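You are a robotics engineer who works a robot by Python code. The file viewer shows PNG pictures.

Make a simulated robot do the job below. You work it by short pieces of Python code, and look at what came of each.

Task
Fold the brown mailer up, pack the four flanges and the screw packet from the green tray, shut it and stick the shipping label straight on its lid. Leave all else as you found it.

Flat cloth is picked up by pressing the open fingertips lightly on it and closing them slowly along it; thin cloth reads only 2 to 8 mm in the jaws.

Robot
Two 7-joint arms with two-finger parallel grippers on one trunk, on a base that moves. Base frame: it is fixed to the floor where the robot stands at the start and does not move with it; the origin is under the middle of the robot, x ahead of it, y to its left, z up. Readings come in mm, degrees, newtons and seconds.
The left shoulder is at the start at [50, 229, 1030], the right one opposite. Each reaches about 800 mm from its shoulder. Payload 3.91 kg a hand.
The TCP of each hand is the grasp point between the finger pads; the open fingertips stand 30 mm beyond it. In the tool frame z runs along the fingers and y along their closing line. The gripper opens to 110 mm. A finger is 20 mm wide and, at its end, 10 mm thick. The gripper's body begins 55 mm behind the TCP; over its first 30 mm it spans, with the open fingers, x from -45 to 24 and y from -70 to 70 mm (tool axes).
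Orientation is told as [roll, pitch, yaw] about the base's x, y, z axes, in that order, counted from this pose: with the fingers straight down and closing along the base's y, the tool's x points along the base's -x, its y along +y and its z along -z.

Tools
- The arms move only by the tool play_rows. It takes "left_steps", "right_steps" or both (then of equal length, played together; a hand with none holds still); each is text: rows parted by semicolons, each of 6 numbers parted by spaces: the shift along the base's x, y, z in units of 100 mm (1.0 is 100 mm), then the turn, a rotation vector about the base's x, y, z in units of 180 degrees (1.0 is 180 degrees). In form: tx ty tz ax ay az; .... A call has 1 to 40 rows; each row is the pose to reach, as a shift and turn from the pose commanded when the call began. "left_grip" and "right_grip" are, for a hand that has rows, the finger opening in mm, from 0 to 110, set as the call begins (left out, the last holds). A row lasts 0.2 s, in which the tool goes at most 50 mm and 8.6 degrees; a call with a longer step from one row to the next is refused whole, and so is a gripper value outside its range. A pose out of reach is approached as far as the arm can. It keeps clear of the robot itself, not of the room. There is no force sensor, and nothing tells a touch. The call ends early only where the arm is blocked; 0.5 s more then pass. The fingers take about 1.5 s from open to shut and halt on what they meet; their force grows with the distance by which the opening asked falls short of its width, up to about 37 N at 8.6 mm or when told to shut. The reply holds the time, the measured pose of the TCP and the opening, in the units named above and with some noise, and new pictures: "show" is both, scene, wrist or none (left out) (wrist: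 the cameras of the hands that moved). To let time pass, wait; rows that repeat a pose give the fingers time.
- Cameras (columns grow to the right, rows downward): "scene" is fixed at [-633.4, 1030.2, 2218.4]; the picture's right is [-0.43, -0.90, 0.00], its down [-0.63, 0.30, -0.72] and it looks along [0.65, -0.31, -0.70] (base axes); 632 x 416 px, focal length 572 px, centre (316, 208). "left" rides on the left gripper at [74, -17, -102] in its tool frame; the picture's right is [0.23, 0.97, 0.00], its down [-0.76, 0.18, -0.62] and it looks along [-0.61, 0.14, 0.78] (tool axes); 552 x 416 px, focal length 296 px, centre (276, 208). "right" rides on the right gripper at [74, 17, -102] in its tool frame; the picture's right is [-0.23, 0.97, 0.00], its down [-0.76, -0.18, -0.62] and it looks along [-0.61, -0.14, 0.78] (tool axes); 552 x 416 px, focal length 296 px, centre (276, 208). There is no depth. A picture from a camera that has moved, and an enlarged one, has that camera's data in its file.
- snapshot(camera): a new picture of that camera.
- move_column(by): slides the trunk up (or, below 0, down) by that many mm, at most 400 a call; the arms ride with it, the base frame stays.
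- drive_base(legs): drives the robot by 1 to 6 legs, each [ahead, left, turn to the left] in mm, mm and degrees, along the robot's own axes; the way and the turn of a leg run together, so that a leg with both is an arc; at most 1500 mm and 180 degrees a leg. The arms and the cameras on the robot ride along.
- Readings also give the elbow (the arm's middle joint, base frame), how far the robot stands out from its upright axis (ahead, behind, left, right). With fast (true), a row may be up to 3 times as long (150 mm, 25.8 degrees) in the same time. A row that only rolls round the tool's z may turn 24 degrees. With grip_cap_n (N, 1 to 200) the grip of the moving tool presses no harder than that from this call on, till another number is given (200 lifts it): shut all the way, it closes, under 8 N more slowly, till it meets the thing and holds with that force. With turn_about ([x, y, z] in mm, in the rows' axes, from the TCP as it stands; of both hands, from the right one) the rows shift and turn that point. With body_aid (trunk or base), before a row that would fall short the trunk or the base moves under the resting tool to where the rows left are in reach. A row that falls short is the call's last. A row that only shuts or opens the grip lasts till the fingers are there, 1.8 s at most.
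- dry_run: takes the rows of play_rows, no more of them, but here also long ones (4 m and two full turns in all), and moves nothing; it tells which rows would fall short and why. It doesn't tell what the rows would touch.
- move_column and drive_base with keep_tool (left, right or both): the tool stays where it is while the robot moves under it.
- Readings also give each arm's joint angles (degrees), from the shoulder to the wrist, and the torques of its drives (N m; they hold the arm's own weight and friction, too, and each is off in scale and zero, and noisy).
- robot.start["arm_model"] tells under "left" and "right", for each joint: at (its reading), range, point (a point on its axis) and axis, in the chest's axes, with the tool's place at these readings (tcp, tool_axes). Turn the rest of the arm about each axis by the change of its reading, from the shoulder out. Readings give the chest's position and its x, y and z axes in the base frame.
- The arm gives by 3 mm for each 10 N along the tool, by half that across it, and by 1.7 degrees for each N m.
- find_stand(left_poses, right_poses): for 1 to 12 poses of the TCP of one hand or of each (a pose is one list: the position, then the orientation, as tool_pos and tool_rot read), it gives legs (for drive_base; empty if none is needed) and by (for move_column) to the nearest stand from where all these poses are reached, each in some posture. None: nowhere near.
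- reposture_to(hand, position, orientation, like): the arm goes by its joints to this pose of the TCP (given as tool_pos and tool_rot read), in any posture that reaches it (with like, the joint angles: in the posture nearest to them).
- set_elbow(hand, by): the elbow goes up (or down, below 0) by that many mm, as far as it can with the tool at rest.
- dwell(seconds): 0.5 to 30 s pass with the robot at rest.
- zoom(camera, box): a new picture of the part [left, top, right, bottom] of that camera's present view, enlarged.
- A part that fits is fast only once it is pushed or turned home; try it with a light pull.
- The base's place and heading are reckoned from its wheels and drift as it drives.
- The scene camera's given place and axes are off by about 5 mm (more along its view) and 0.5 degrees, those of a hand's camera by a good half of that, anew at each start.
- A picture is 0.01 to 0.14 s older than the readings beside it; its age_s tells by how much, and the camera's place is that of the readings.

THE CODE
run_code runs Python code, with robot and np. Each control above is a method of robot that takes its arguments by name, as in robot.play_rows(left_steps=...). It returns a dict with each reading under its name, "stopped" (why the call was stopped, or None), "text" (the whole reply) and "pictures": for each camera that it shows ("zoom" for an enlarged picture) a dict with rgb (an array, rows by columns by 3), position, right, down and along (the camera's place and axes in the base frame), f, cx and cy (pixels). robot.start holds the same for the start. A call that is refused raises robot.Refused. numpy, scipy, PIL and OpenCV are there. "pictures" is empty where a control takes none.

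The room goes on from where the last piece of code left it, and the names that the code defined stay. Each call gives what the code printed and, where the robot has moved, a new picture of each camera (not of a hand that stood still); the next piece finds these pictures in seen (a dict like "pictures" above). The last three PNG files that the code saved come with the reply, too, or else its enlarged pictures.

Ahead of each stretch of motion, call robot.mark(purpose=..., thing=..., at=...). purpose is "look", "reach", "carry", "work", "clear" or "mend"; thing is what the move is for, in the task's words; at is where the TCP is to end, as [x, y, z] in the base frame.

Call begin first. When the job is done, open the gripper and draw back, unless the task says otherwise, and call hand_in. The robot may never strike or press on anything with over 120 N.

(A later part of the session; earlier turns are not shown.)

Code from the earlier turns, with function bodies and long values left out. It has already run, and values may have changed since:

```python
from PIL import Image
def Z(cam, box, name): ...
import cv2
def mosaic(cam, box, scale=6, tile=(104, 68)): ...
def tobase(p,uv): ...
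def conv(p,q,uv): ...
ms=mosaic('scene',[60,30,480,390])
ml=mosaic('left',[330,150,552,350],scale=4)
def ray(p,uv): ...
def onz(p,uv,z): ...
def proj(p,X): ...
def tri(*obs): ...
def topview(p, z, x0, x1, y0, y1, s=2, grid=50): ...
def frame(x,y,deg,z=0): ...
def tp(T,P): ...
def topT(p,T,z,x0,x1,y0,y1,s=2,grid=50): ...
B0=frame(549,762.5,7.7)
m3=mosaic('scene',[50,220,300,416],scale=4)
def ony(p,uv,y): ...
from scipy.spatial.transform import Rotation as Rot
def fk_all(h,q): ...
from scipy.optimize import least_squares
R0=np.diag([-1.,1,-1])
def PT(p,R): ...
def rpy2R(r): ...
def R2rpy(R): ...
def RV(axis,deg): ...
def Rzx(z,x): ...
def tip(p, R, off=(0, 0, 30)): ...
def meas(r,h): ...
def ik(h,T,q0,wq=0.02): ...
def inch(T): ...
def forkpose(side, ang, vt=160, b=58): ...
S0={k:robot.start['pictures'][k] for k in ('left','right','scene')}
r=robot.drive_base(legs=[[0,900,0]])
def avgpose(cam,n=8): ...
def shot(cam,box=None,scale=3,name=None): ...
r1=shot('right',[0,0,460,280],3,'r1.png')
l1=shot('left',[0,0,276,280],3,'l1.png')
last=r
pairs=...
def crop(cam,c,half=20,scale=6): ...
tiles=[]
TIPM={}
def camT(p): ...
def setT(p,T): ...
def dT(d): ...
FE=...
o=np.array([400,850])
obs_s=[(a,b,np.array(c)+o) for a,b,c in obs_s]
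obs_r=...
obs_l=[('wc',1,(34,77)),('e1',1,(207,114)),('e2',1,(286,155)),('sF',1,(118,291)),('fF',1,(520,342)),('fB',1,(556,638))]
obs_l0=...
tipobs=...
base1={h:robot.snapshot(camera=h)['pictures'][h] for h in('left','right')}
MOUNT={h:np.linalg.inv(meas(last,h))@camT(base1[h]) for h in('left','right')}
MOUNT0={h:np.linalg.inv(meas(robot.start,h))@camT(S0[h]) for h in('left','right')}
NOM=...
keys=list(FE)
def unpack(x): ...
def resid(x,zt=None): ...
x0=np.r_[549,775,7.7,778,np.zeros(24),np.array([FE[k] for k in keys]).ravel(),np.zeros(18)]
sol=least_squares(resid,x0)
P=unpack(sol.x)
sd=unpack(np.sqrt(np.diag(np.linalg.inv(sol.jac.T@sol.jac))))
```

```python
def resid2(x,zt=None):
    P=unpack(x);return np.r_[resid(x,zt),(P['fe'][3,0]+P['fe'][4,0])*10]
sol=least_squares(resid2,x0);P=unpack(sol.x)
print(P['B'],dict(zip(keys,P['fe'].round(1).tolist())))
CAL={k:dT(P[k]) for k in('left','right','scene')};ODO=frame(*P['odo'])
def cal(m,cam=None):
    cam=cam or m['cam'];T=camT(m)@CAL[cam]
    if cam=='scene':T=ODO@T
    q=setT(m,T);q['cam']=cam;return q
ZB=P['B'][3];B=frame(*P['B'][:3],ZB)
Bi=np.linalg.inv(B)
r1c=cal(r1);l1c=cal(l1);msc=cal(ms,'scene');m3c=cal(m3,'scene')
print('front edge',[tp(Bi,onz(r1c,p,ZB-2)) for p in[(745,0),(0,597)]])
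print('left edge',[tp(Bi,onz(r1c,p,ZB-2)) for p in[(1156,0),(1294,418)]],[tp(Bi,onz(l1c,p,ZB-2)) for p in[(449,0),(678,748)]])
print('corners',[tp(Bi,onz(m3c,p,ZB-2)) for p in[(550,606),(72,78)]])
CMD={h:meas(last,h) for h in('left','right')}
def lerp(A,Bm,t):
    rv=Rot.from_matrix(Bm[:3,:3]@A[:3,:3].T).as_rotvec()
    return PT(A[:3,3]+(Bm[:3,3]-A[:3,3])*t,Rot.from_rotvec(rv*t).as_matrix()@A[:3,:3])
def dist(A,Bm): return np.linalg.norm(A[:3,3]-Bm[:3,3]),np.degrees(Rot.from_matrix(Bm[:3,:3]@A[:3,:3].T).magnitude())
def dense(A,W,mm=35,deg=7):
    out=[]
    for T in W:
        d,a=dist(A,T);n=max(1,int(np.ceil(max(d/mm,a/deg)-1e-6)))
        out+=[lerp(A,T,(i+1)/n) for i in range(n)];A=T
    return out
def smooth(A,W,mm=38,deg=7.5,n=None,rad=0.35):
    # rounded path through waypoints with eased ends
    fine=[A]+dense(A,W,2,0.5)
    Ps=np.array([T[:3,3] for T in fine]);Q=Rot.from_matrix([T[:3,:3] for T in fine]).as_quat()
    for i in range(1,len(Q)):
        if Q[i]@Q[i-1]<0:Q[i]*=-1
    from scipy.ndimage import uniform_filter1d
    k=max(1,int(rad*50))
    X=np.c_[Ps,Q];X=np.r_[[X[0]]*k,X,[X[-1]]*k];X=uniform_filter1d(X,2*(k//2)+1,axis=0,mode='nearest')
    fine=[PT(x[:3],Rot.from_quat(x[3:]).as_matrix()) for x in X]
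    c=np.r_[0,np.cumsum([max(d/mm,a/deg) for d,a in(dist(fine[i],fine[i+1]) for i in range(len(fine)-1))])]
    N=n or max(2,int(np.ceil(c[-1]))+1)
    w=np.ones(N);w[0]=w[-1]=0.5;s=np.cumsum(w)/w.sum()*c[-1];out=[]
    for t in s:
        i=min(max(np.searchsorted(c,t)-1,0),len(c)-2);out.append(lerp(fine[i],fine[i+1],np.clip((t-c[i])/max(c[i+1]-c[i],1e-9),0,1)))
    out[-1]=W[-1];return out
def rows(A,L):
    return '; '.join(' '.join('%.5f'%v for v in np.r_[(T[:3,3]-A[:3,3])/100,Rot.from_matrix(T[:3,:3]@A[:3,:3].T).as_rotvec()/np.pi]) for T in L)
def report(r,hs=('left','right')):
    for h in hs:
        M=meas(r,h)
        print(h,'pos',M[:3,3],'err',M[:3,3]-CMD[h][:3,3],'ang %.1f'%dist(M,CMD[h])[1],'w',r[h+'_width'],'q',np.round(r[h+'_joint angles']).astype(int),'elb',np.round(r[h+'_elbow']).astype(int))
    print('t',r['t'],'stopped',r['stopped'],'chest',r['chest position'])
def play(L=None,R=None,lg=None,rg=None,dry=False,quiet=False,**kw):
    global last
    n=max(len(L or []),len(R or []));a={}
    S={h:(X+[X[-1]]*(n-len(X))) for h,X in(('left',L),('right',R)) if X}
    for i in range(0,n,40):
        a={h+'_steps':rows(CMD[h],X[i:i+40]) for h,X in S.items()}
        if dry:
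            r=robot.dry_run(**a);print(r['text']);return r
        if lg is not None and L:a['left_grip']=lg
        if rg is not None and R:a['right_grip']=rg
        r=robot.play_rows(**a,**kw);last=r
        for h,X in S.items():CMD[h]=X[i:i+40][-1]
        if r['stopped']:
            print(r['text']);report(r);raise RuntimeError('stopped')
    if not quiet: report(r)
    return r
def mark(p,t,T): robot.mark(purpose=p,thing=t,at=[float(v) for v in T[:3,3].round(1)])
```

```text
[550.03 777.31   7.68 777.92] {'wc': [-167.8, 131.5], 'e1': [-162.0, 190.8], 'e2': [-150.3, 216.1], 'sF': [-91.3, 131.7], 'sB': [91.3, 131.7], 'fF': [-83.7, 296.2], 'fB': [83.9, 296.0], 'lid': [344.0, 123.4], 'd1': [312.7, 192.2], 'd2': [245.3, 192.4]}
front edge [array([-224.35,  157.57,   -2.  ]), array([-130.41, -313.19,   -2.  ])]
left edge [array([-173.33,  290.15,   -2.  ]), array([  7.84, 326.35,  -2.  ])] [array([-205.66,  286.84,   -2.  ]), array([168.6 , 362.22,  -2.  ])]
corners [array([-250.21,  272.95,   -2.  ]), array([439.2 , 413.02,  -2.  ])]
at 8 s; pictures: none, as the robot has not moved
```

```python
F=B@PT([-98,200,0],np.eye(3))
Rlean=RV([0,1,0],-35)@R0
def hold(Fr,z,R=Rlean): return Fr@tip([-10,-50,z],R,(10,0,30))
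Rp=smooth(CMD['right'],[hold(B,70),hold(B,14)],n=14)+[hold(B,6),hold(B,1),hold(B,-3)]
Lmid=F@tip([130,255,110],Rzx([0,-.7,-.7],[0,0,1]))
Lp=smooth(CMD['left'],[Lmid],n=17)
print(max(dist(a,b) for a,b in zip([CMD['left']]+Lp,Lp)),[np.round(dist(a,b),1).tolist() for a,b in zip([CMD['right']]+Rp,Rp)])
play(L=Lp,R=Rp,dry=True)
def fork(side,ang,vt=164,b=57,Fr=None):
    a=np.radians(ang);d=np.array([side*np.cos(a),0,np.sin(a)])
    return (F if Fr is None else Fr)@tip(np.array([side*90,vt,-0.9])+b*d,Rzx([0,-1,0],d))
play(L=[Lmid,fork(1,0,240),fork(1,0),fork(1,60),fork(1,120),fork(1,100,240),fork(-1,0,240),fork(-1,0),fork(-1,60),fork(-1,120)],dry=True);
```

```text
(np.float64(15.786776449911757), np.float64(6.59415945276562)) [[14.0, 1.6], [28.0, 3.2], [28.0, 3.2], [28.0, 3.2], [28.0, 3.2], [28.0, 3.2], [28.0, 3.2], [28.0, 3.2], [28.0, 3.2], [28.0, 3.2], [28.0, 3.2], [26.9, 1.9], [28.0, 0.0], [14.0, 0.0], [8.0, 0.0], [5.0, 0.0], [4.0, 0.0]]
every row is in reach
left hand would fall short: row 2, 3, 4, 5, 6, 7 (row 2: joint 1, 7 at its end (1 is at the shoulder); short by 41.0 mm and 79.0 degrees; another posture of the arm reaches the last pose; with body_aid the robot looks for a place from which the rows are in reach)
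at 8 s; pictures: scene
```

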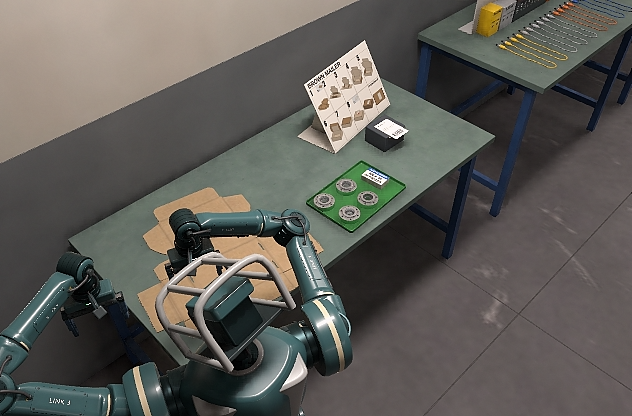

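```python
def chest(r=None):
    r=r or last;return PT(r['chest position'],np.array(r['chest axes']).T)
def chestT(r=None):
    r=r or last;return frame(r['chest position'][0],r['chest position'][1],r['robot x, y, heading'][2],r['chest position'][2])
def ikw(h,T,q0): return ik(h,np.linalg.inv(chestT())@T,np.array(q0,float))
q,e=ikw('left',Lmid,[40,50,0,70,-80,90,-50]);print(q,e,tp(chestT(),fk_all('left',q)[1][3]))
q0=np.array(last['left_joint angles'])
for t in np.linspace(0,1,6): print((chestT()@fk_all('left',q0+(q-q0)*t)[0])[:3,3])
def repost(h,T,q):
    global last
    r=robot.reposture_to(hand=h,position=T[:3,3].tolist(),orientation=R2rpy(T[:3,:3]).tolist(),like=[float(v) for v in q]);last=r;CMD[h]=T;report(r);return r
mark('reach','back wall of the mailer',Lmid)
repost('left',Lmid,q)
mark('reach','brown mailer',Rp[-1])
play(R=Rp);
```

```text
[ 48.7   48.42 -12.81  75.49 -84.41 107.03 -64.96] 0.003615335061272464 [ 233.55 1360.32  907.07]
[ 327.37 1173.44 1054.39]
[ 355.76 1255.49 1072.06]
[ 378.36 1322.99 1049.87]
[ 412.63 1350.89  998.99]
[ 462.91 1326.59  944.3 ]
[ 518.11 1253.53  909.13]
left pos [ 519.2 1254.2  908. ] err [ 1.09  0.67 -1.13] ang 0.1 w 110.1 q [ 52  54 -22  76 -77 101 -66] elb [ 223 1378  925]
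right pos [ 361.5  918.  1045.3] err [-0.1 -0.3  0. ] ang 0.1 w 109.7 q [102   8 -64  95 -74 115 -86] elb [ 360  647 1103]
t 11.1 stopped None chest [10.9, 905.0, 1029.7]
left pos [ 517.5 1253.6  909.9] err [-0.61  0.07  0.77] ang 0.3 w 110.1 q [ 51  54 -22  76 -77 101 -66] elb [ 224 1378  927]
right pos [537.8 725.1 812.3] err [-0.06 -0.12  7.07] ang 0.6 w 110.0 q [  84   48  -95  111 -129   64 -116] elb [ 277  455 1008]
t 14.7 stopped None chest [8.6, 904.6, 1028.5]
at 15 s; pictures: scene, right, left
```

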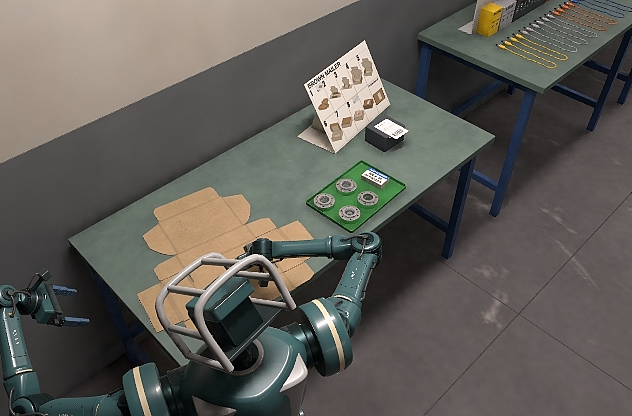

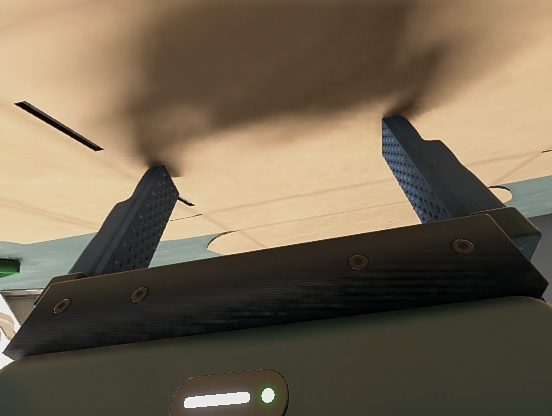

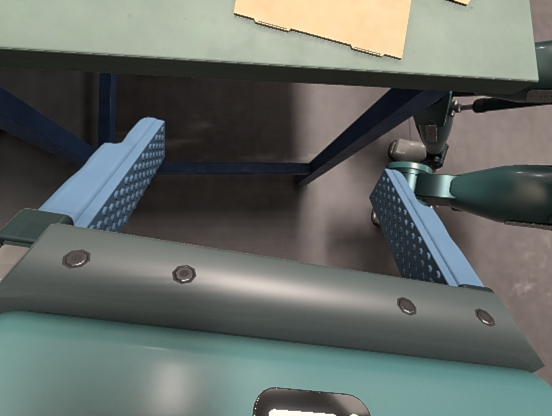

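```python
Mr=meas(last,'right');print(tp(Mr,[[10,57,30],[10,-57,30]]),last['right_joint torques'])
zc=tp(Mr,[10,0,30])[2]
sol=least_squares(lambda x:resid2(x,zc),sol.x);P=unpack(sol.x)
for k in('B','left','right','scene','odo','pad'):print(k,P[k])
print(dict(zip(keys,P['fe'].round(1).tolist())),np.sum(sol.fun**2))
CAL={k:dT(P[k]) for k in('left','right','scene')};ODO=frame(*P['odo'])
Bold=B;ZB=P['B'][3];B=frame(*P['B'][:3],ZB);Bi=np.linalg.inv(B)
r1c=cal(r1);l1c=cal(l1)
print('front edge',[tp(Bi,onz(r1c,p,ZB-2)) for p in[(745,0),(0,597)]])
print('left edge',[tp(Bi,onz(r1c,p,ZB-2)) for p in[(1156,0),(1294,418)]],[tp(Bi,onz(l1c,p,ZB-2)) for p in[(449,0),(678,748)]])
l2=cal(seen['left'],'left');r2=cal(seen['right'],'right')
print('left cam now: flap corners',[tp(Bi,onz(l2,p,ZB)) for p in[(234.5,13.5),(402,59)]],'table corner',tp(Bi,onz(l2,(538,80),ZB-2)))
print('right cam slot ends',[tp(Bi,onz(r2,p,ZB)) for p in[(20,102),(99,150),(191,204)]])
print('contact',tp(Bi,tp(Mr,[10,0,30])))
```

```text
[[539.38 782.8  782.  ]
 [554.73 669.83 782.17]] [6.45, -0.72, 0.94, 0.68, 0.51, -0.14, 0.19]
B [547.76 778.53   7.68 781.97]
left [-0.72 -0.34 -1.99 -0.2   0.19 -0.16]
right [ 1.68  2.24 -3.25  0.08  0.24 -0.01]
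scene [-0.19 -0.48 -3.93 -0.3   0.    0.31]
odo [10.58  7.38  0.43]
pad [-0.23  0.81 -0.14]
{'wc': [-167.0, 130.9], 'e1': [-161.2, 189.9], 'e2': [-149.5, 215.1], 'sF': [-90.8, 131.0], 'sB': [90.8, 131.1], 'fF': [-83.3, 294.7], 'fB': [83.5, 294.5], 'lid': [342.3, 122.8], 'd1': [311.1, 191.3], 'd2': [244.1, 191.5]} 39.64318101105612
front edge [array([-223.2 ,  156.58,   -2.  ]), array([-129.8 , -311.66,   -2.  ])]
left edge [array([-172.46,  288.4 ,   -2.  ]), array([  7.69, 324.4 ,  -2.  ])] [array([-204.64,  285.84,   -2.  ]), array([167.75, 360.72,  -2.  ])]
left cam now: flap corners [array([ 81.96, 296.56,   0.  ]), array([-84.86, 296.46,   0.  ])] table corner [-244.1   276.68   -2.  ]
right cam slot ends [array([ -65.46, -127.62,    0.  ]), array([ -28.47, -128.13,    0.  ]), array([  64.42, -127.49,    0.  ])]
contact [ -7.68 -51.65   0.12]
at 15 s; pictures: none, as the robot has not moved
```

```python
F=B@PT([-97,199,0],np.eye(3))
HU,HV=-8,-51.5
def hold(Fr,z,R=Rlean): return Fr@tip([HU,HV,z],R,(10,0,30))
Rp=[hold(B,-4.5)]+smooth(hold(B,-4.5),[hold(F,-4.5)],n=13)
play(R=Rp,dry=True)
mark('work','brown mailer',Rp[-1])
play(R=Rp);
l3=cal(shot('left',[0,0,552,280],2.5,'l3.png'));r3=cal(shot('right',[0,60,552,300],2.5,'r3.png'))
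Image.fromarray(topT(l3,F,0,-200,350,-50,350,s=2)).save('l3top.png')
```

```text
every row is in reach
left pos [ 517.9 1253.7  909.6] err [-0.21  0.17  0.47] ang 0.3 w 110.1 q [ 51  54 -22  76 -77 101 -66] elb [ 224 1378  927]
right pos [416.5 908.4 812. ] err [ 1.44 -1.08  4.22] ang 0.7 w 109.9 q [  81   18  -95  120 -136   92  -84] elb [352 598 980]
t 17.9 stopped None chest [9.9, 904.5, 1028.5]
at 18 s; pictures: scene, right, l3.png, r3.png, l3top.png
```

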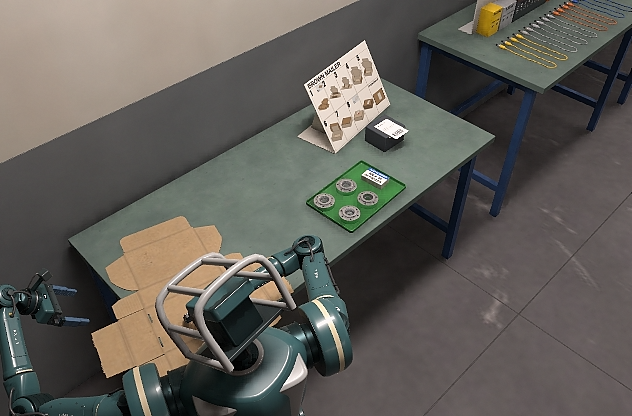

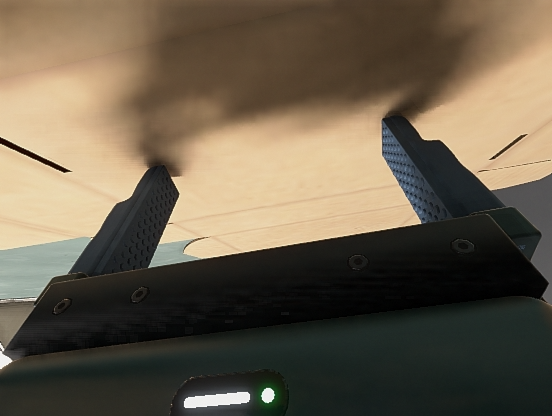

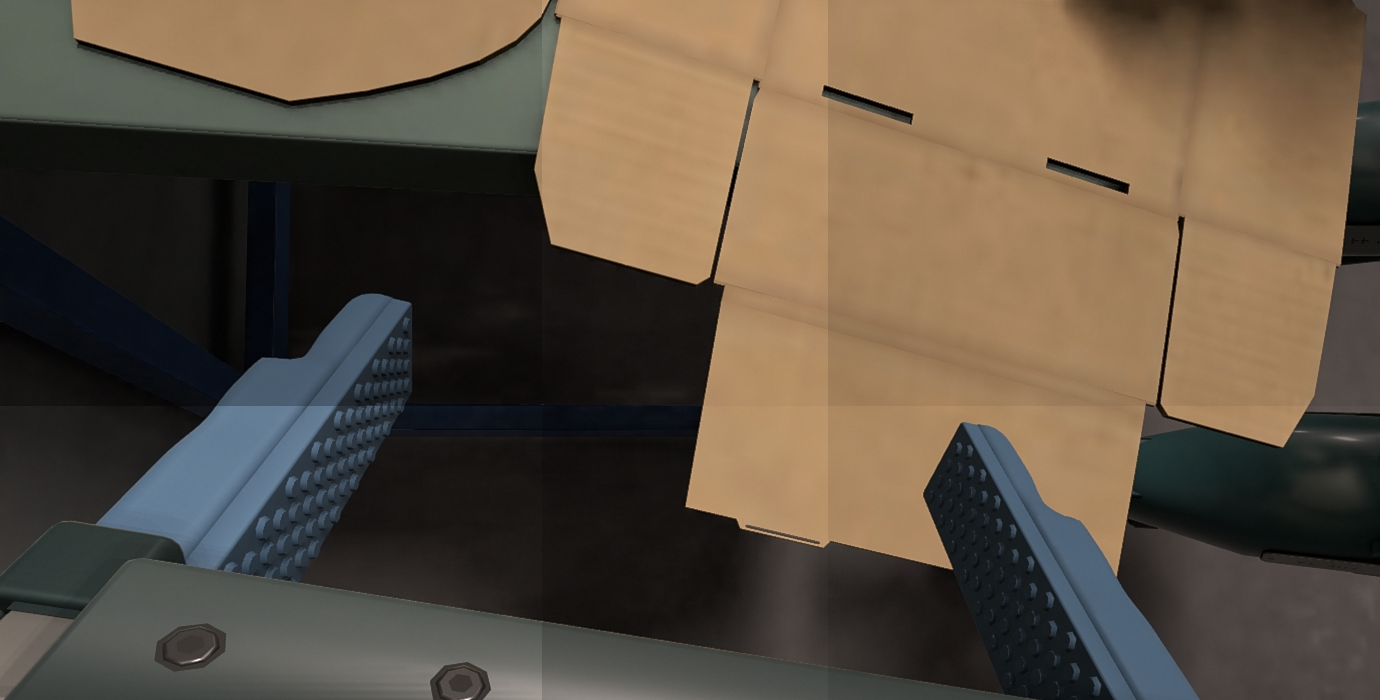

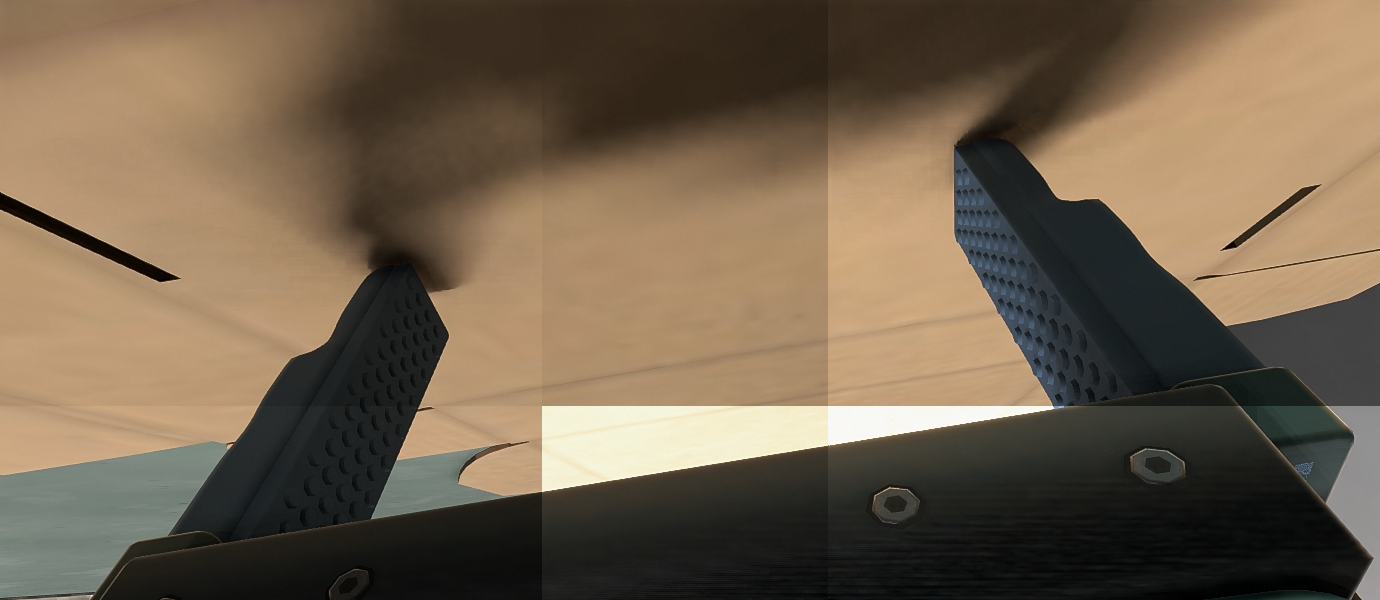

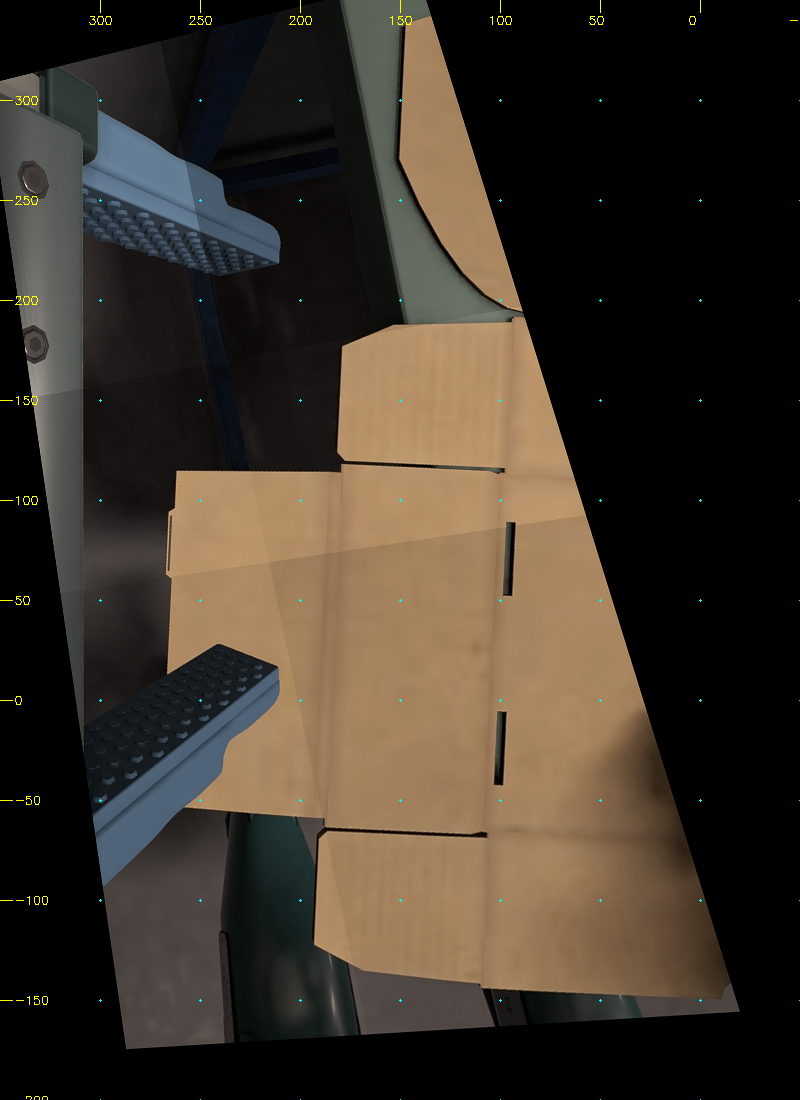

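```python
def hinge(p,axis,deg):
    R=RV(axis,deg) if deg else np.eye(3);p=np.array(p,float);return PT(p-R@p,R)
UH,VH,HW=89.5,133,78.5
def panels(A):
    g=lambda k:A.get(k,0);O={}
    I=np.eye(4)
    O['base']=(I,[(-UH,-VH),(-UH,VH),(UH,VH),(UH,-VH)])
    Tf=hinge([-UH,0,0],[0,1,0],g('f'));Tb=hinge([UH,0,0],[0,-1,0],g('b'))
    O['f']=(Tf,[(-UH,-131),(-UH,131),(-167,131),(-167,11),(-156,0),(-167,-11),(-167,-131)])
    O['b']=(Tb,[(UH,-131),(UH,131),(168,131),(168,-131)])
    Tl=Tb@hinge([168,0,0],[0,-1,0],g('lid'));O['lid']=(Tl,[(168,-122.5),(168,122.5),(342.3,122.5),(342.3,-122.5)])
    O['tuck']=(Tl@hinge([342.3,0,0],[0,-1,0],g('tuck')),[(342.3,-117.5),(342.3,117.5),(393,117.5),(408,111),(414.5,96),(414.5,-96),(408,-111),(393,-117.5)])
    for s,n in((1,'L'),(-1,'R')):
        for T,u,k in((Tf,-1,'ef'),(Tb,1,'eb')):
            O[k+n]=(T@hinge([0,s*130.5,0],[s,0,0],g(k+n)),[(u*92,s*130.5),(u*92,s*211),(u*96,s*215),(u*149.5,s*215),(u*161.2,s*190),(u*165,s*130.5)])
        T1=hinge([0,s*VH,0],[s,0,0],g('s'+n));O['s'+n]=(T1,[(-90.5,s*VH),(90.5,s*VH),(90.5,s*212),(-90.5,s*212)])
        T2=T1@hinge([0,s*212,0],[s,0,0],g('p'+n));O['p'+n]=(T2,[(-86.5,s*212),(86.5,s*212),(86.5,s*218.5),(-86.5,s*218.5)])
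        T3=T2@hinge([0,s*218.5,0],[s,0,0],g('i'+n));O['i'+n]=(T3,[(-86.5,s*218.5),(86.5,s*218.5),(83.4,s*294.6),(64,s*294.6),(62,s*298),(31,s*298),(29,s*294.6),(-29,s*294.6),(-31,s*298),(-62,s*298),(-64,s*294.6),(-83.4,s*294.6)])
        O['d'+n]=(Tl@hinge([0,s*122.5,0],[s,0,0],g('d'+n)),[(170.5,s*122.5),(172.5,s*134),(179,s*147),(189,s*158),(203,s*169),(222,s*180),(244.1,s*191.4),(311.1,s*191.4),(335.5,s*122.5)])
    return O
def bp(Fr,A,k,uv): return tp(Fr@panels(A)[k][0],[uv[0],uv[1],0])
def overlay(m,Fr,A,name=None,ks=None,col=(255,0,0)):
    im=m['rgb'].copy()
    for k,(T,pl) in panels(A).items():
        if ks and k not in ks: continue
        X=tp(Fr@T,np.c_[np.array(pl),np.zeros(len(pl))])
        for i in range(len(X)):
            S=np.linspace(X[i],X[(i+1)%len(X)],12);ok=(S-m['position'])@m['along']>15
            uv=proj(m,S)
            for j in range(11):
                if ok[j] and ok[j+1]: cv2.line(im,tuple(np.round(uv[j]*4-2).astype(int).tolist()),tuple(np.round(uv[j+1]*4-2).astype(int).tolist()),col,1,cv2.LINE_AA,2)
    if name: Image.fromarray(im).save(name)
    return im
def fitbox(obs,Fr,A,free=(),pose=True,z=False):
    # obs: (picture,panel,(u,v),pixel)
    def un(x):
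        G=Fr@frame(x[0],x[1],x[2],x[3]);a=dict(A);a.update({k:x[4+i] for i,k in enumerate(free)});return G,a
    def f(x):
        G,a=un(x)
        return np.r_[np.concatenate([proj(m,bp(G,a,k,uv))-px for m,k,uv,px in obs]),x[:3]*(0.01 if pose else 1e3),x[3]*(0.5 if z else 1e3)]
    s=least_squares(f,np.r_[0,0,0,0,[A.get(k,0) for k in free]]);G,a=un(s.x)
    print('shift',s.x[:4],{k:round(float(a[k]),1) for k in free},'res',s.fun[:-4].round(0));return G,a
ob=[(l3,'base',(90.8,131),(756,81)),(l3,'base',(-90.8,131),(1181,217)),(l3,'base',(65.3,126.7),(824,91)),(l3,'base',(29,126.7),(912,118)),(l3,'base',(-29,126.7),(1047,163)),(l3,'base',(-65.3,126.7),(1129,189)),
(l3,'dL',(244.1,191.4),(290,100)),(l3,'dL',(311.1,191.4),(76,40)),(l3,'ebL',(149.5,215),(551,243)),(l3,'iL',(83.4,294.6),(686,507)),(l3,'efL',(-149.5,215),(1283,446)),(l3,'f',(-167,131),(1340,266)),
(r3,'base',(-29,-126.7),(170,280)),(r3,'base',(29,126.7),(1310,185)),(r3,'base',(65.3,126.7),(1228,248)),(r3,'base',(90.8,131),(1198,278))]
G,A=fitbox(ob,F,{},('ebL','sL','efL','f'),z=True)
overlay(l3,G,A,'ov.png')
print(G[:3,3],np.degrees(np.arctan2(G[1,0],G[0,0])),'holder',tp(np.linalg.inv(G),tp(meas(last,'right'),[10,0,30])))
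print('table edge',[tp(np.linalg.inv(G),onz(l3,p,ZB-2)) for p in[(0,118),(536,152)]])
```

```text
shift [ 17.87 -28.91  -2.66   1.18] {'ebL': -0.9, 'sL': -0.6, 'efL': -0.0, 'f': -0.5} res [ 2. -4.  2. -4. -0. -3.  0. -2.  1. -3. -0. -3. -2. -1. -2. -3. -0.  0. -1. -2. -0. -1. -1. -1.  4. -4.  3. -5.  2. -5.  2. -3.]
[446.62 936.53 783.15] 5.01609980227068 holder [-23.13 -25.02  -1.36]
table edge [array([325.72, 223.12,  -3.18]), array([162.36, 182.68,  -3.18])]
at 18 s; pictures: ov.png
```

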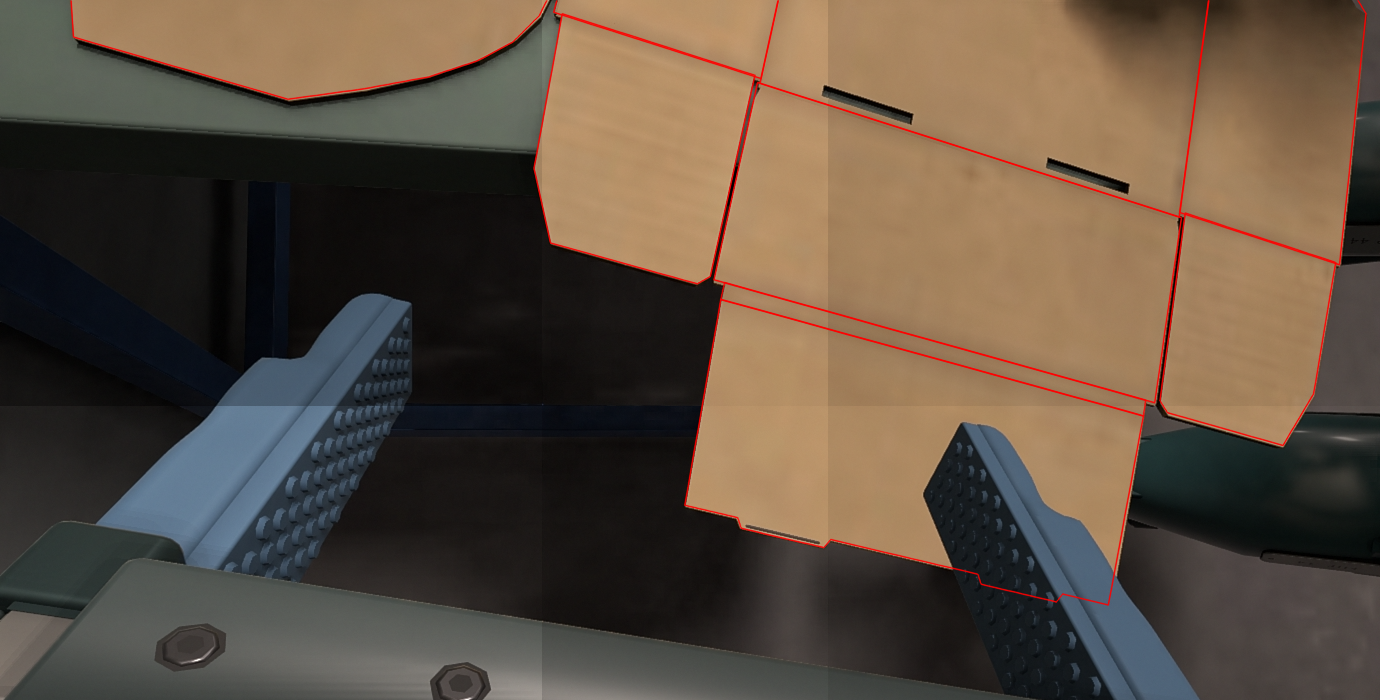

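```python
G=G@PT([0,0,-0.7],np.eye(3))
def fork(side,ang,vt=185,b=52,Fr=None):
    a=np.radians(ang);d=np.array([side*np.cos(a),0,np.sin(a)])
    return (G if Fr is None else Fr)@tip(np.array([side*UH,vt,-0.9])+b*d,Rzx([0,-1,0],d))
up=lambda T,d:PT(T[:3,3]+np.array([0,0,d]),T[:3,:3])
W=[up(fork(1,0,262,70),45),fork(1,0,240,56),fork(1,0,224)]
Lp=smooth(CMD['left'],W)
print(len(Lp))
play(L=Lp+[fork(1,0),fork(1,50),fork(1,110)],dry=True)
mark('reach','back wall of the mailer',Lp[-1])
Hp=hold(F,-8)
play(L=Lp,R=[Hp],lg=26)
l4=cal(shot('left',[0,0,552,280],2.5));overlay(l4,G,{},'l4.png')
print(tp(np.linalg.inv(G),last['left_elbow']))
```

```text
16
left hand would fall short: row 13, 14 (row 13: joint 6 at its end (1 is at the shoulder); short by 9.0 mm and 7.0 degrees; another posture of the arm reaches the last pose; with body_aid the robot looks for a place from which the rows are in reach)
left pos [ 568.6 1242.6  841.3] err [ 3.23 40.67 59.75] ang 14.3 w 25.5 q [ 69  34 -62  10 -31 112 -30] elb [ 318 1290  940]
right pos [416.3 908.4 811.9] err [ 1.24 -1.08  7.62] ang 1.1 w 110.0 q [  81   18  -95  121 -137   92  -84] elb [354 600 984]
t 21.5 stopped None chest [9.7, 904.4, 1028.1]
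[-97.24 363.06 157.45]
at 21 s; pictures: scene, left, l4.png
```

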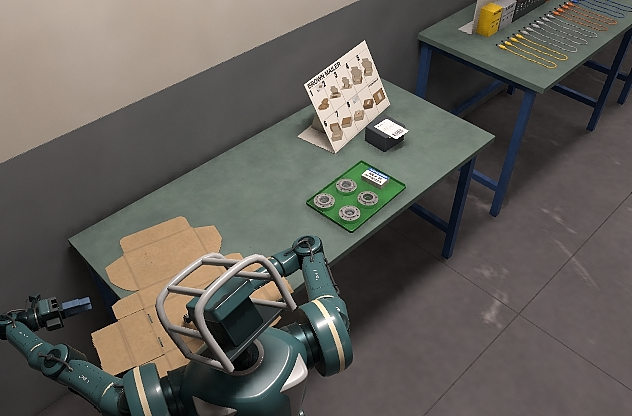

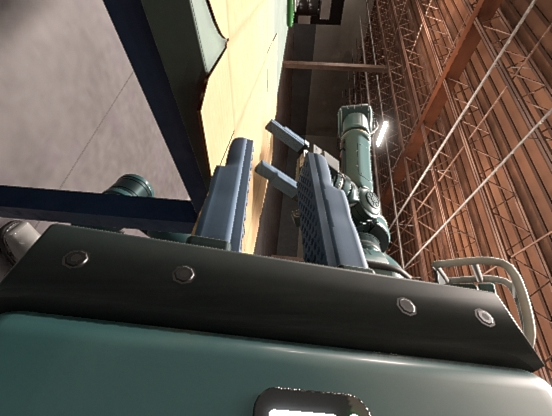

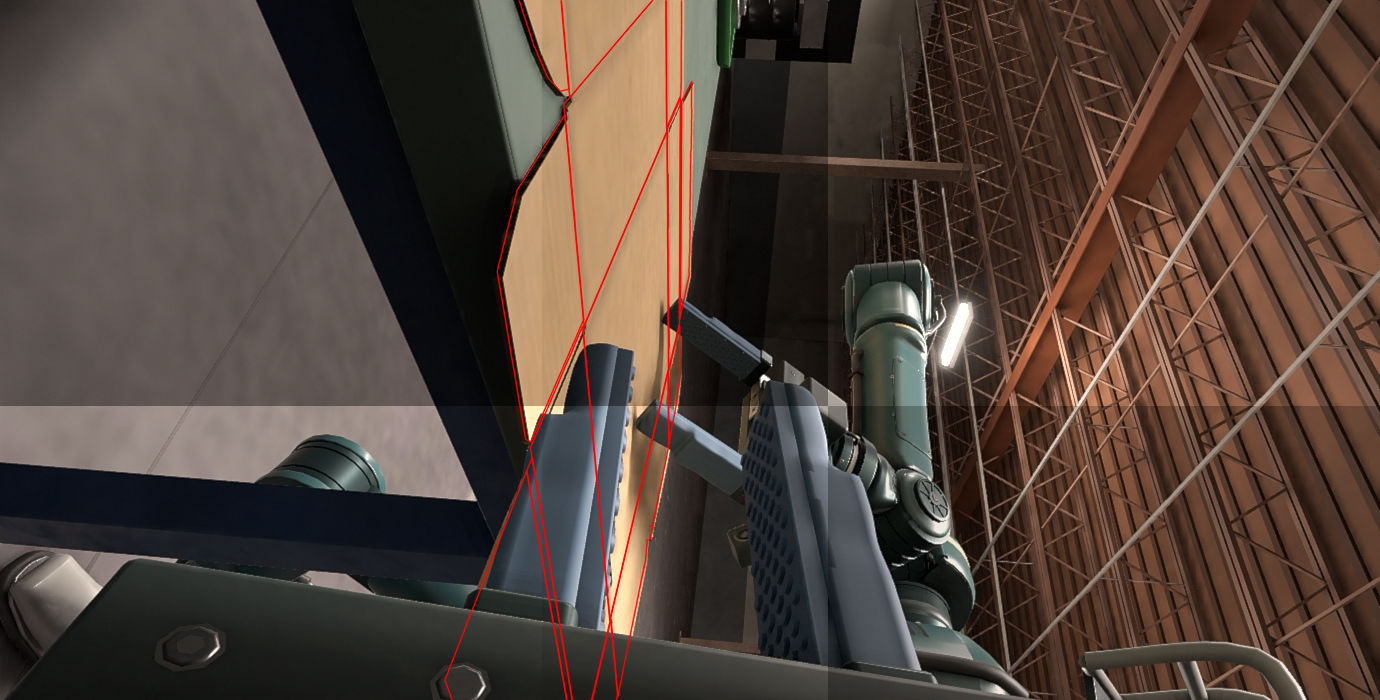

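```python
print(last['text'][:600])
CMD['left']=meas(last,'left')
mark('mend','back wall of the mailer',CMD['left'])
last=robot.drive_base(legs=[[30,80,0]],keep_tool='both')
report(last);print(last['robot x, y, heading'])
def safe(L=None,R=None,**kw):
    # dry run first; refuse to move if any row falls short
    n=max(len(L or []),len(R or []))
    S={h:(X+[X[-1]]*(n-len(X))) for h,X in(('left',L),('right',R)) if X}
    idx=list(range(n)) if n<=40 else sorted(set(np.linspace(0,n-1,40).round().astype(int)))
    t=robot.dry_run(**{h+'_steps':rows(CMD[h],[X[i] for i in idx]) for h,X in S.items()})['text']
    if 'every row is in reach' not in t: raise RuntimeError(t)
    r=play(L=L,R=R,**kw)
    for h in S:
        d,a=dist(meas(r,h),CMD[h])
        if d>14 or a>4: print('OFF',h,d,a,r['text'][:400])
    return r
play(L=[fork(1,0,232),fork(1,0),fork(1,50),fork(1,110),fork(1,90,240),fork(-1,0,240),fork(-1,0,165),fork(-1,60,165),fork(-1,110,165)],dry=True);
```

```text
t: 21.5
left_tool_pos: [568.6, 1242.6, 841.3]
left_tool_rot: [84.0, 12.0, 179.5]
left_width: 25.5
left_joint angles: [68.6, 34.2, -62.5, 10.3, -30.6, 112.0, -30.3]
left_joint torques: [22.17, 2.35, 2.73, 2.1, 0.96, 0.2, -0.09]
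left_elbow: [318.0, 1289.7, 939.9]
left hand out of reach, approached as far as the arm can: row 13 (row 13: the arm is stretched; short by 10.0 mm and 7.0 degrees)
right_tool_pos: [416.3, 908.4, 811.9]
right_tool_rot: [0.0, -36.0, 7.3]
right_width: 110.0
right_joint angles: [81.2, 17.6, -94.8, 120.6, -136.8, 91.6, -84.1]
right_joint torques: [5.8, -1.45, -0.02, 0.6, 0.9
left pos [ 569.  1242.3  840.6] err [ 0.4 -0.3 -0.7] ang 0.3 w 25.5 q [ 58  47 -59  47 -26  92 -22] elb [ 274 1395  918]
right pos [415.7 909.5 812.7] err [0.64 0.02 8.42] ang 0.9 w 109.9 q [  82   26  -96  130 -138   92  -83] elb [359 601 984]
t 25.1 stopped stopped in leg 1: the robot was blocked (the scanner: something stands in the base's way); the commanded pose is now the measured one chest [26.7, 951.3, 1028.8]
[27.8, 950.5, -0.6]
every row is in reach
at 25 s; pictures: scene
```

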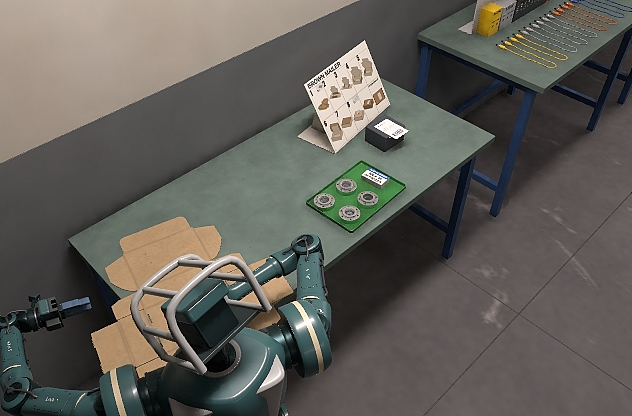

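```python
print(last['text'])
for h in CMD: CMD[h]=meas(last,h)
Lp=smooth(CMD['left'],[fork(1,0,240,54),fork(1,0,226)],mm=25,deg=5)
Hp=up(CMD['right'],-7.5)
mark('reach','back wall of the mailer',Lp[-1])
safe(L=Lp,R=[Hp],lg=26)
print(last['right_joint torques'],last['left_joint torques'])
l4=cal(shot('left',[0,0,552,280],2.5));overlay(l4,G,{},'l4.png')
r4=cal(shot('right',[0,60,552,300],2.5));overlay(r4,G,{},'r4.png')
print(tp(np.linalg.inv(G),last['left_elbow']))
```

```text
t: 25.1
left_tool_pos: [569.0, 1242.3, 840.6]
left_tool_rot: [84.2, 12.0, 179.7]
left_width: 25.5
left_joint angles: [57.5, 47.2, -58.7, 47.2, -26.2, 92.0, -22.3]
left_joint torques: [19.81, 3.49, 6.52, 2.51, 1.02, 0.18, -0.07]
left_elbow: [274.1, 1394.9, 917.7]
right_tool_pos: [415.7, 909.5, 812.7]
right_tool_rot: [0.0, -35.9, 7.6]
right_width: 109.9
right_joint angles: [81.6, 26.2, -96.1, 129.6, -137.9, 91.5, -83.4]
right_joint torques: [10.78, -0.57, 3.5, 0.83, -0.41, 0.07, 0.15]
right_elbow: [359.4, 600.7, 983.7]
trunk travel left (down, up): [-249.0, 254.0]
robot x, y, heading: [27.8, 950.5, -0.6]
stands out: [639.0, 295.0, 526.0, 405.0]
chest position: [26.7, 951.3, 1028.8]
chest axes: [[1.0, -0.0075, 0.0], [0.0075, 1.0, 0.0], [0.0, 0.0, 1.0]]
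stopped in leg 1: the robot was blocked (the scanner: something stands in the base's way); the commanded pose is now the measured one
left pos [ 564.  1203.8  781.9] err [-1.19 -0.12  0.35] ang 0.2 w 25.5 q [ 49  43 -58  48 -21  85 -18] elb [ 264 1379  880]
right pos [415.6 909.6 812.3] err [-0.1  0.1  7.1] ang 0.8 w 109.9 q [  81   26  -96  130 -139   92  -83] elb [356 601 981]
t 27.1 stopped None chest [25.6, 949.3, 1028.7]
[6.75, -0.67, 0.34, -0.05, 0.66, -0.47, 0.17] [19.6, 3.18, 5.74, 2.24, 0.92, 0.28, -0.13]
[-142.76  456.4    97.75]
at 27 s; pictures: scene, left, l4.png, r4.png
```

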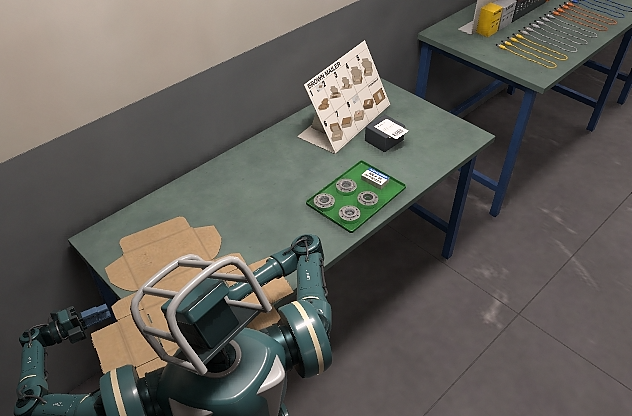

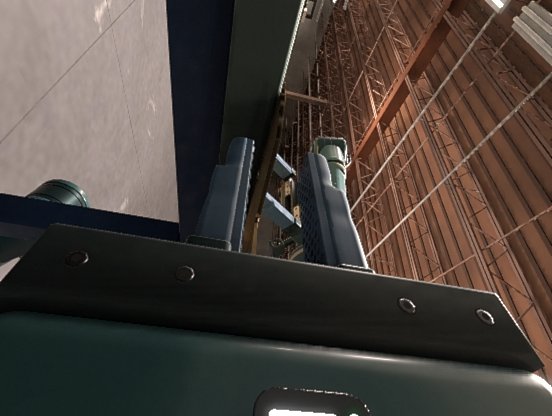

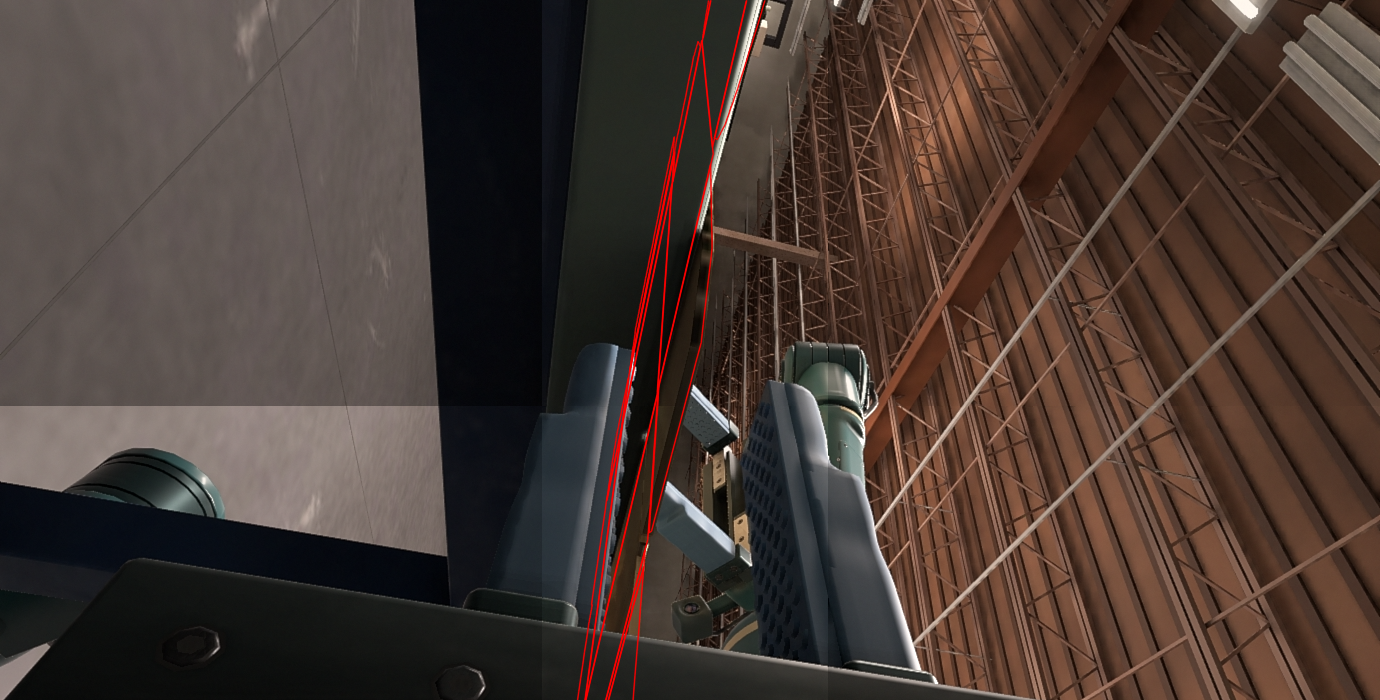

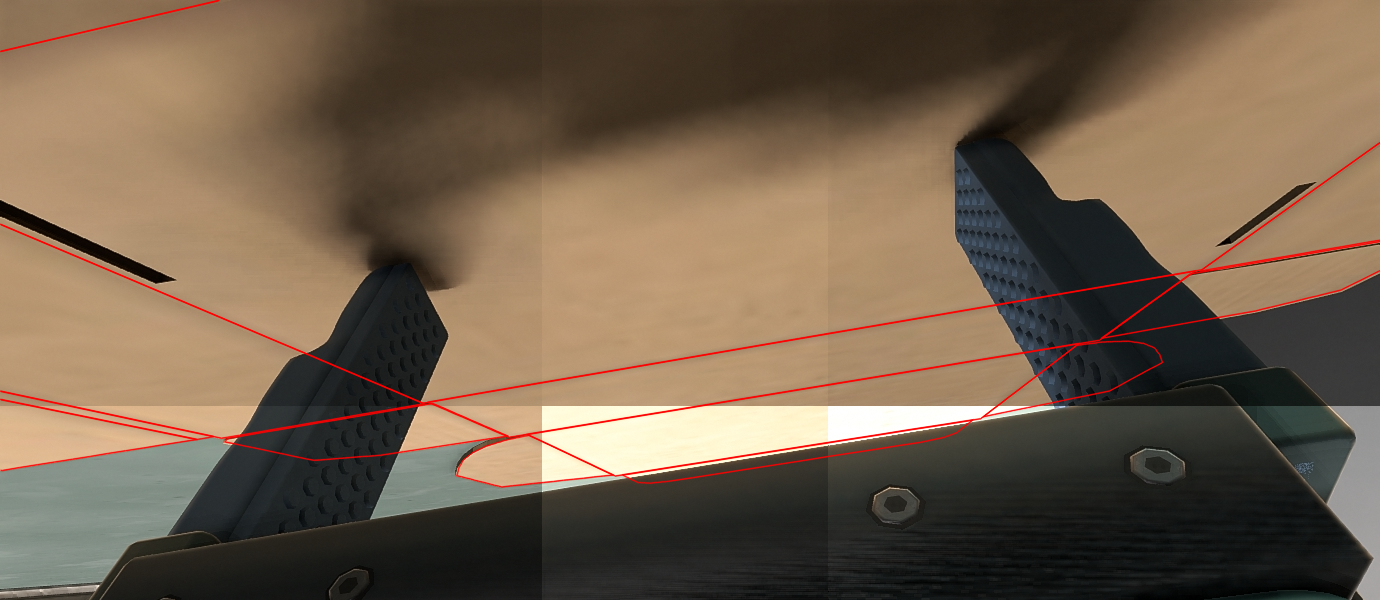

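```python
Hp=up(CMD['right'],-2.5)
mark('reach','back wall of the mailer',fork(1,0))
safe(L=smooth(CMD['left'],[fork(1,0)],n=4),R=[Hp],lg=14)
mark('work','back wall of the mailer',fork(1,40))
play(L=[fork(1,0)],lg=0)
print(last['left_joint torques'])
safe(L=[fork(1,a) for a in (2,6,11,17,23,29,35,40)])
print(last['right_joint torques'],last['left_joint torques'])
l5=cal(shot('left',[0,0,552,280],2.5));overlay(l5,G,{'b':40},'l5.png')
r5=cal(shot('right',[0,60,552,300],2.5));overlay(r5,G,{'b':40},'r5.png')
```

```text
left pos [ 568.3 1163.7  779.9] err [-0.48  0.62 -1.65] ang 0.2 w 13.7 q [ 48  41 -58  53 -22  79 -17] elb [ 268 1369  875]
right pos [416.1 911.  812.3] err [0.4 1.5 9.6] ang 1.3 w 109.9 q [  81   26  -97  130 -140   92  -83] elb [356 601 981]
t 28.3 stopped None chest [25.4, 949.2, 1028.7]
left pos [ 567.7 1163.2  782.2] err [-1.08  0.12  0.65] ang 0.3 w 2.1 q [ 48  41 -58  53 -22  79 -17] elb [ 268 1369  875]
right pos [416.1 911.  812.3] err [0.4 1.5 9.6] ang 1.3 w 109.9 q [  81   26  -97  130 -140   92  -83] elb [356 601 981]
t 28.8 stopped None chest [25.3, 949.2, 1028.7]
[18.9, 2.92, 6.58, 2.52, 0.93, 0.18, -0.14]
left pos [ 556.2 1162.4  815.1] err [-0.46  0.39  0.13] ang 0.5 w 2.1 q [ 44  45 -49  64 -27  75 -49] elb [ 249 1388  875]
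right pos [416.  911.1 812.3] err [0.3 1.6 9.6] ang 1.3 w 109.9 q [  81   26  -97  130 -140   92  -83] elb [357 599 984]
t 30.8 stopped None chest [25.3, 949.2, 1028.7]
[4.47, -0.68, -1.17, 0.13, 1.38, -0.85, 0.27] [18.76, 3.19, 6.85, 3.33, 0.76, 0.38, -0.5]
at 31 s; pictures: scene, left, l5.png, r5.png
```

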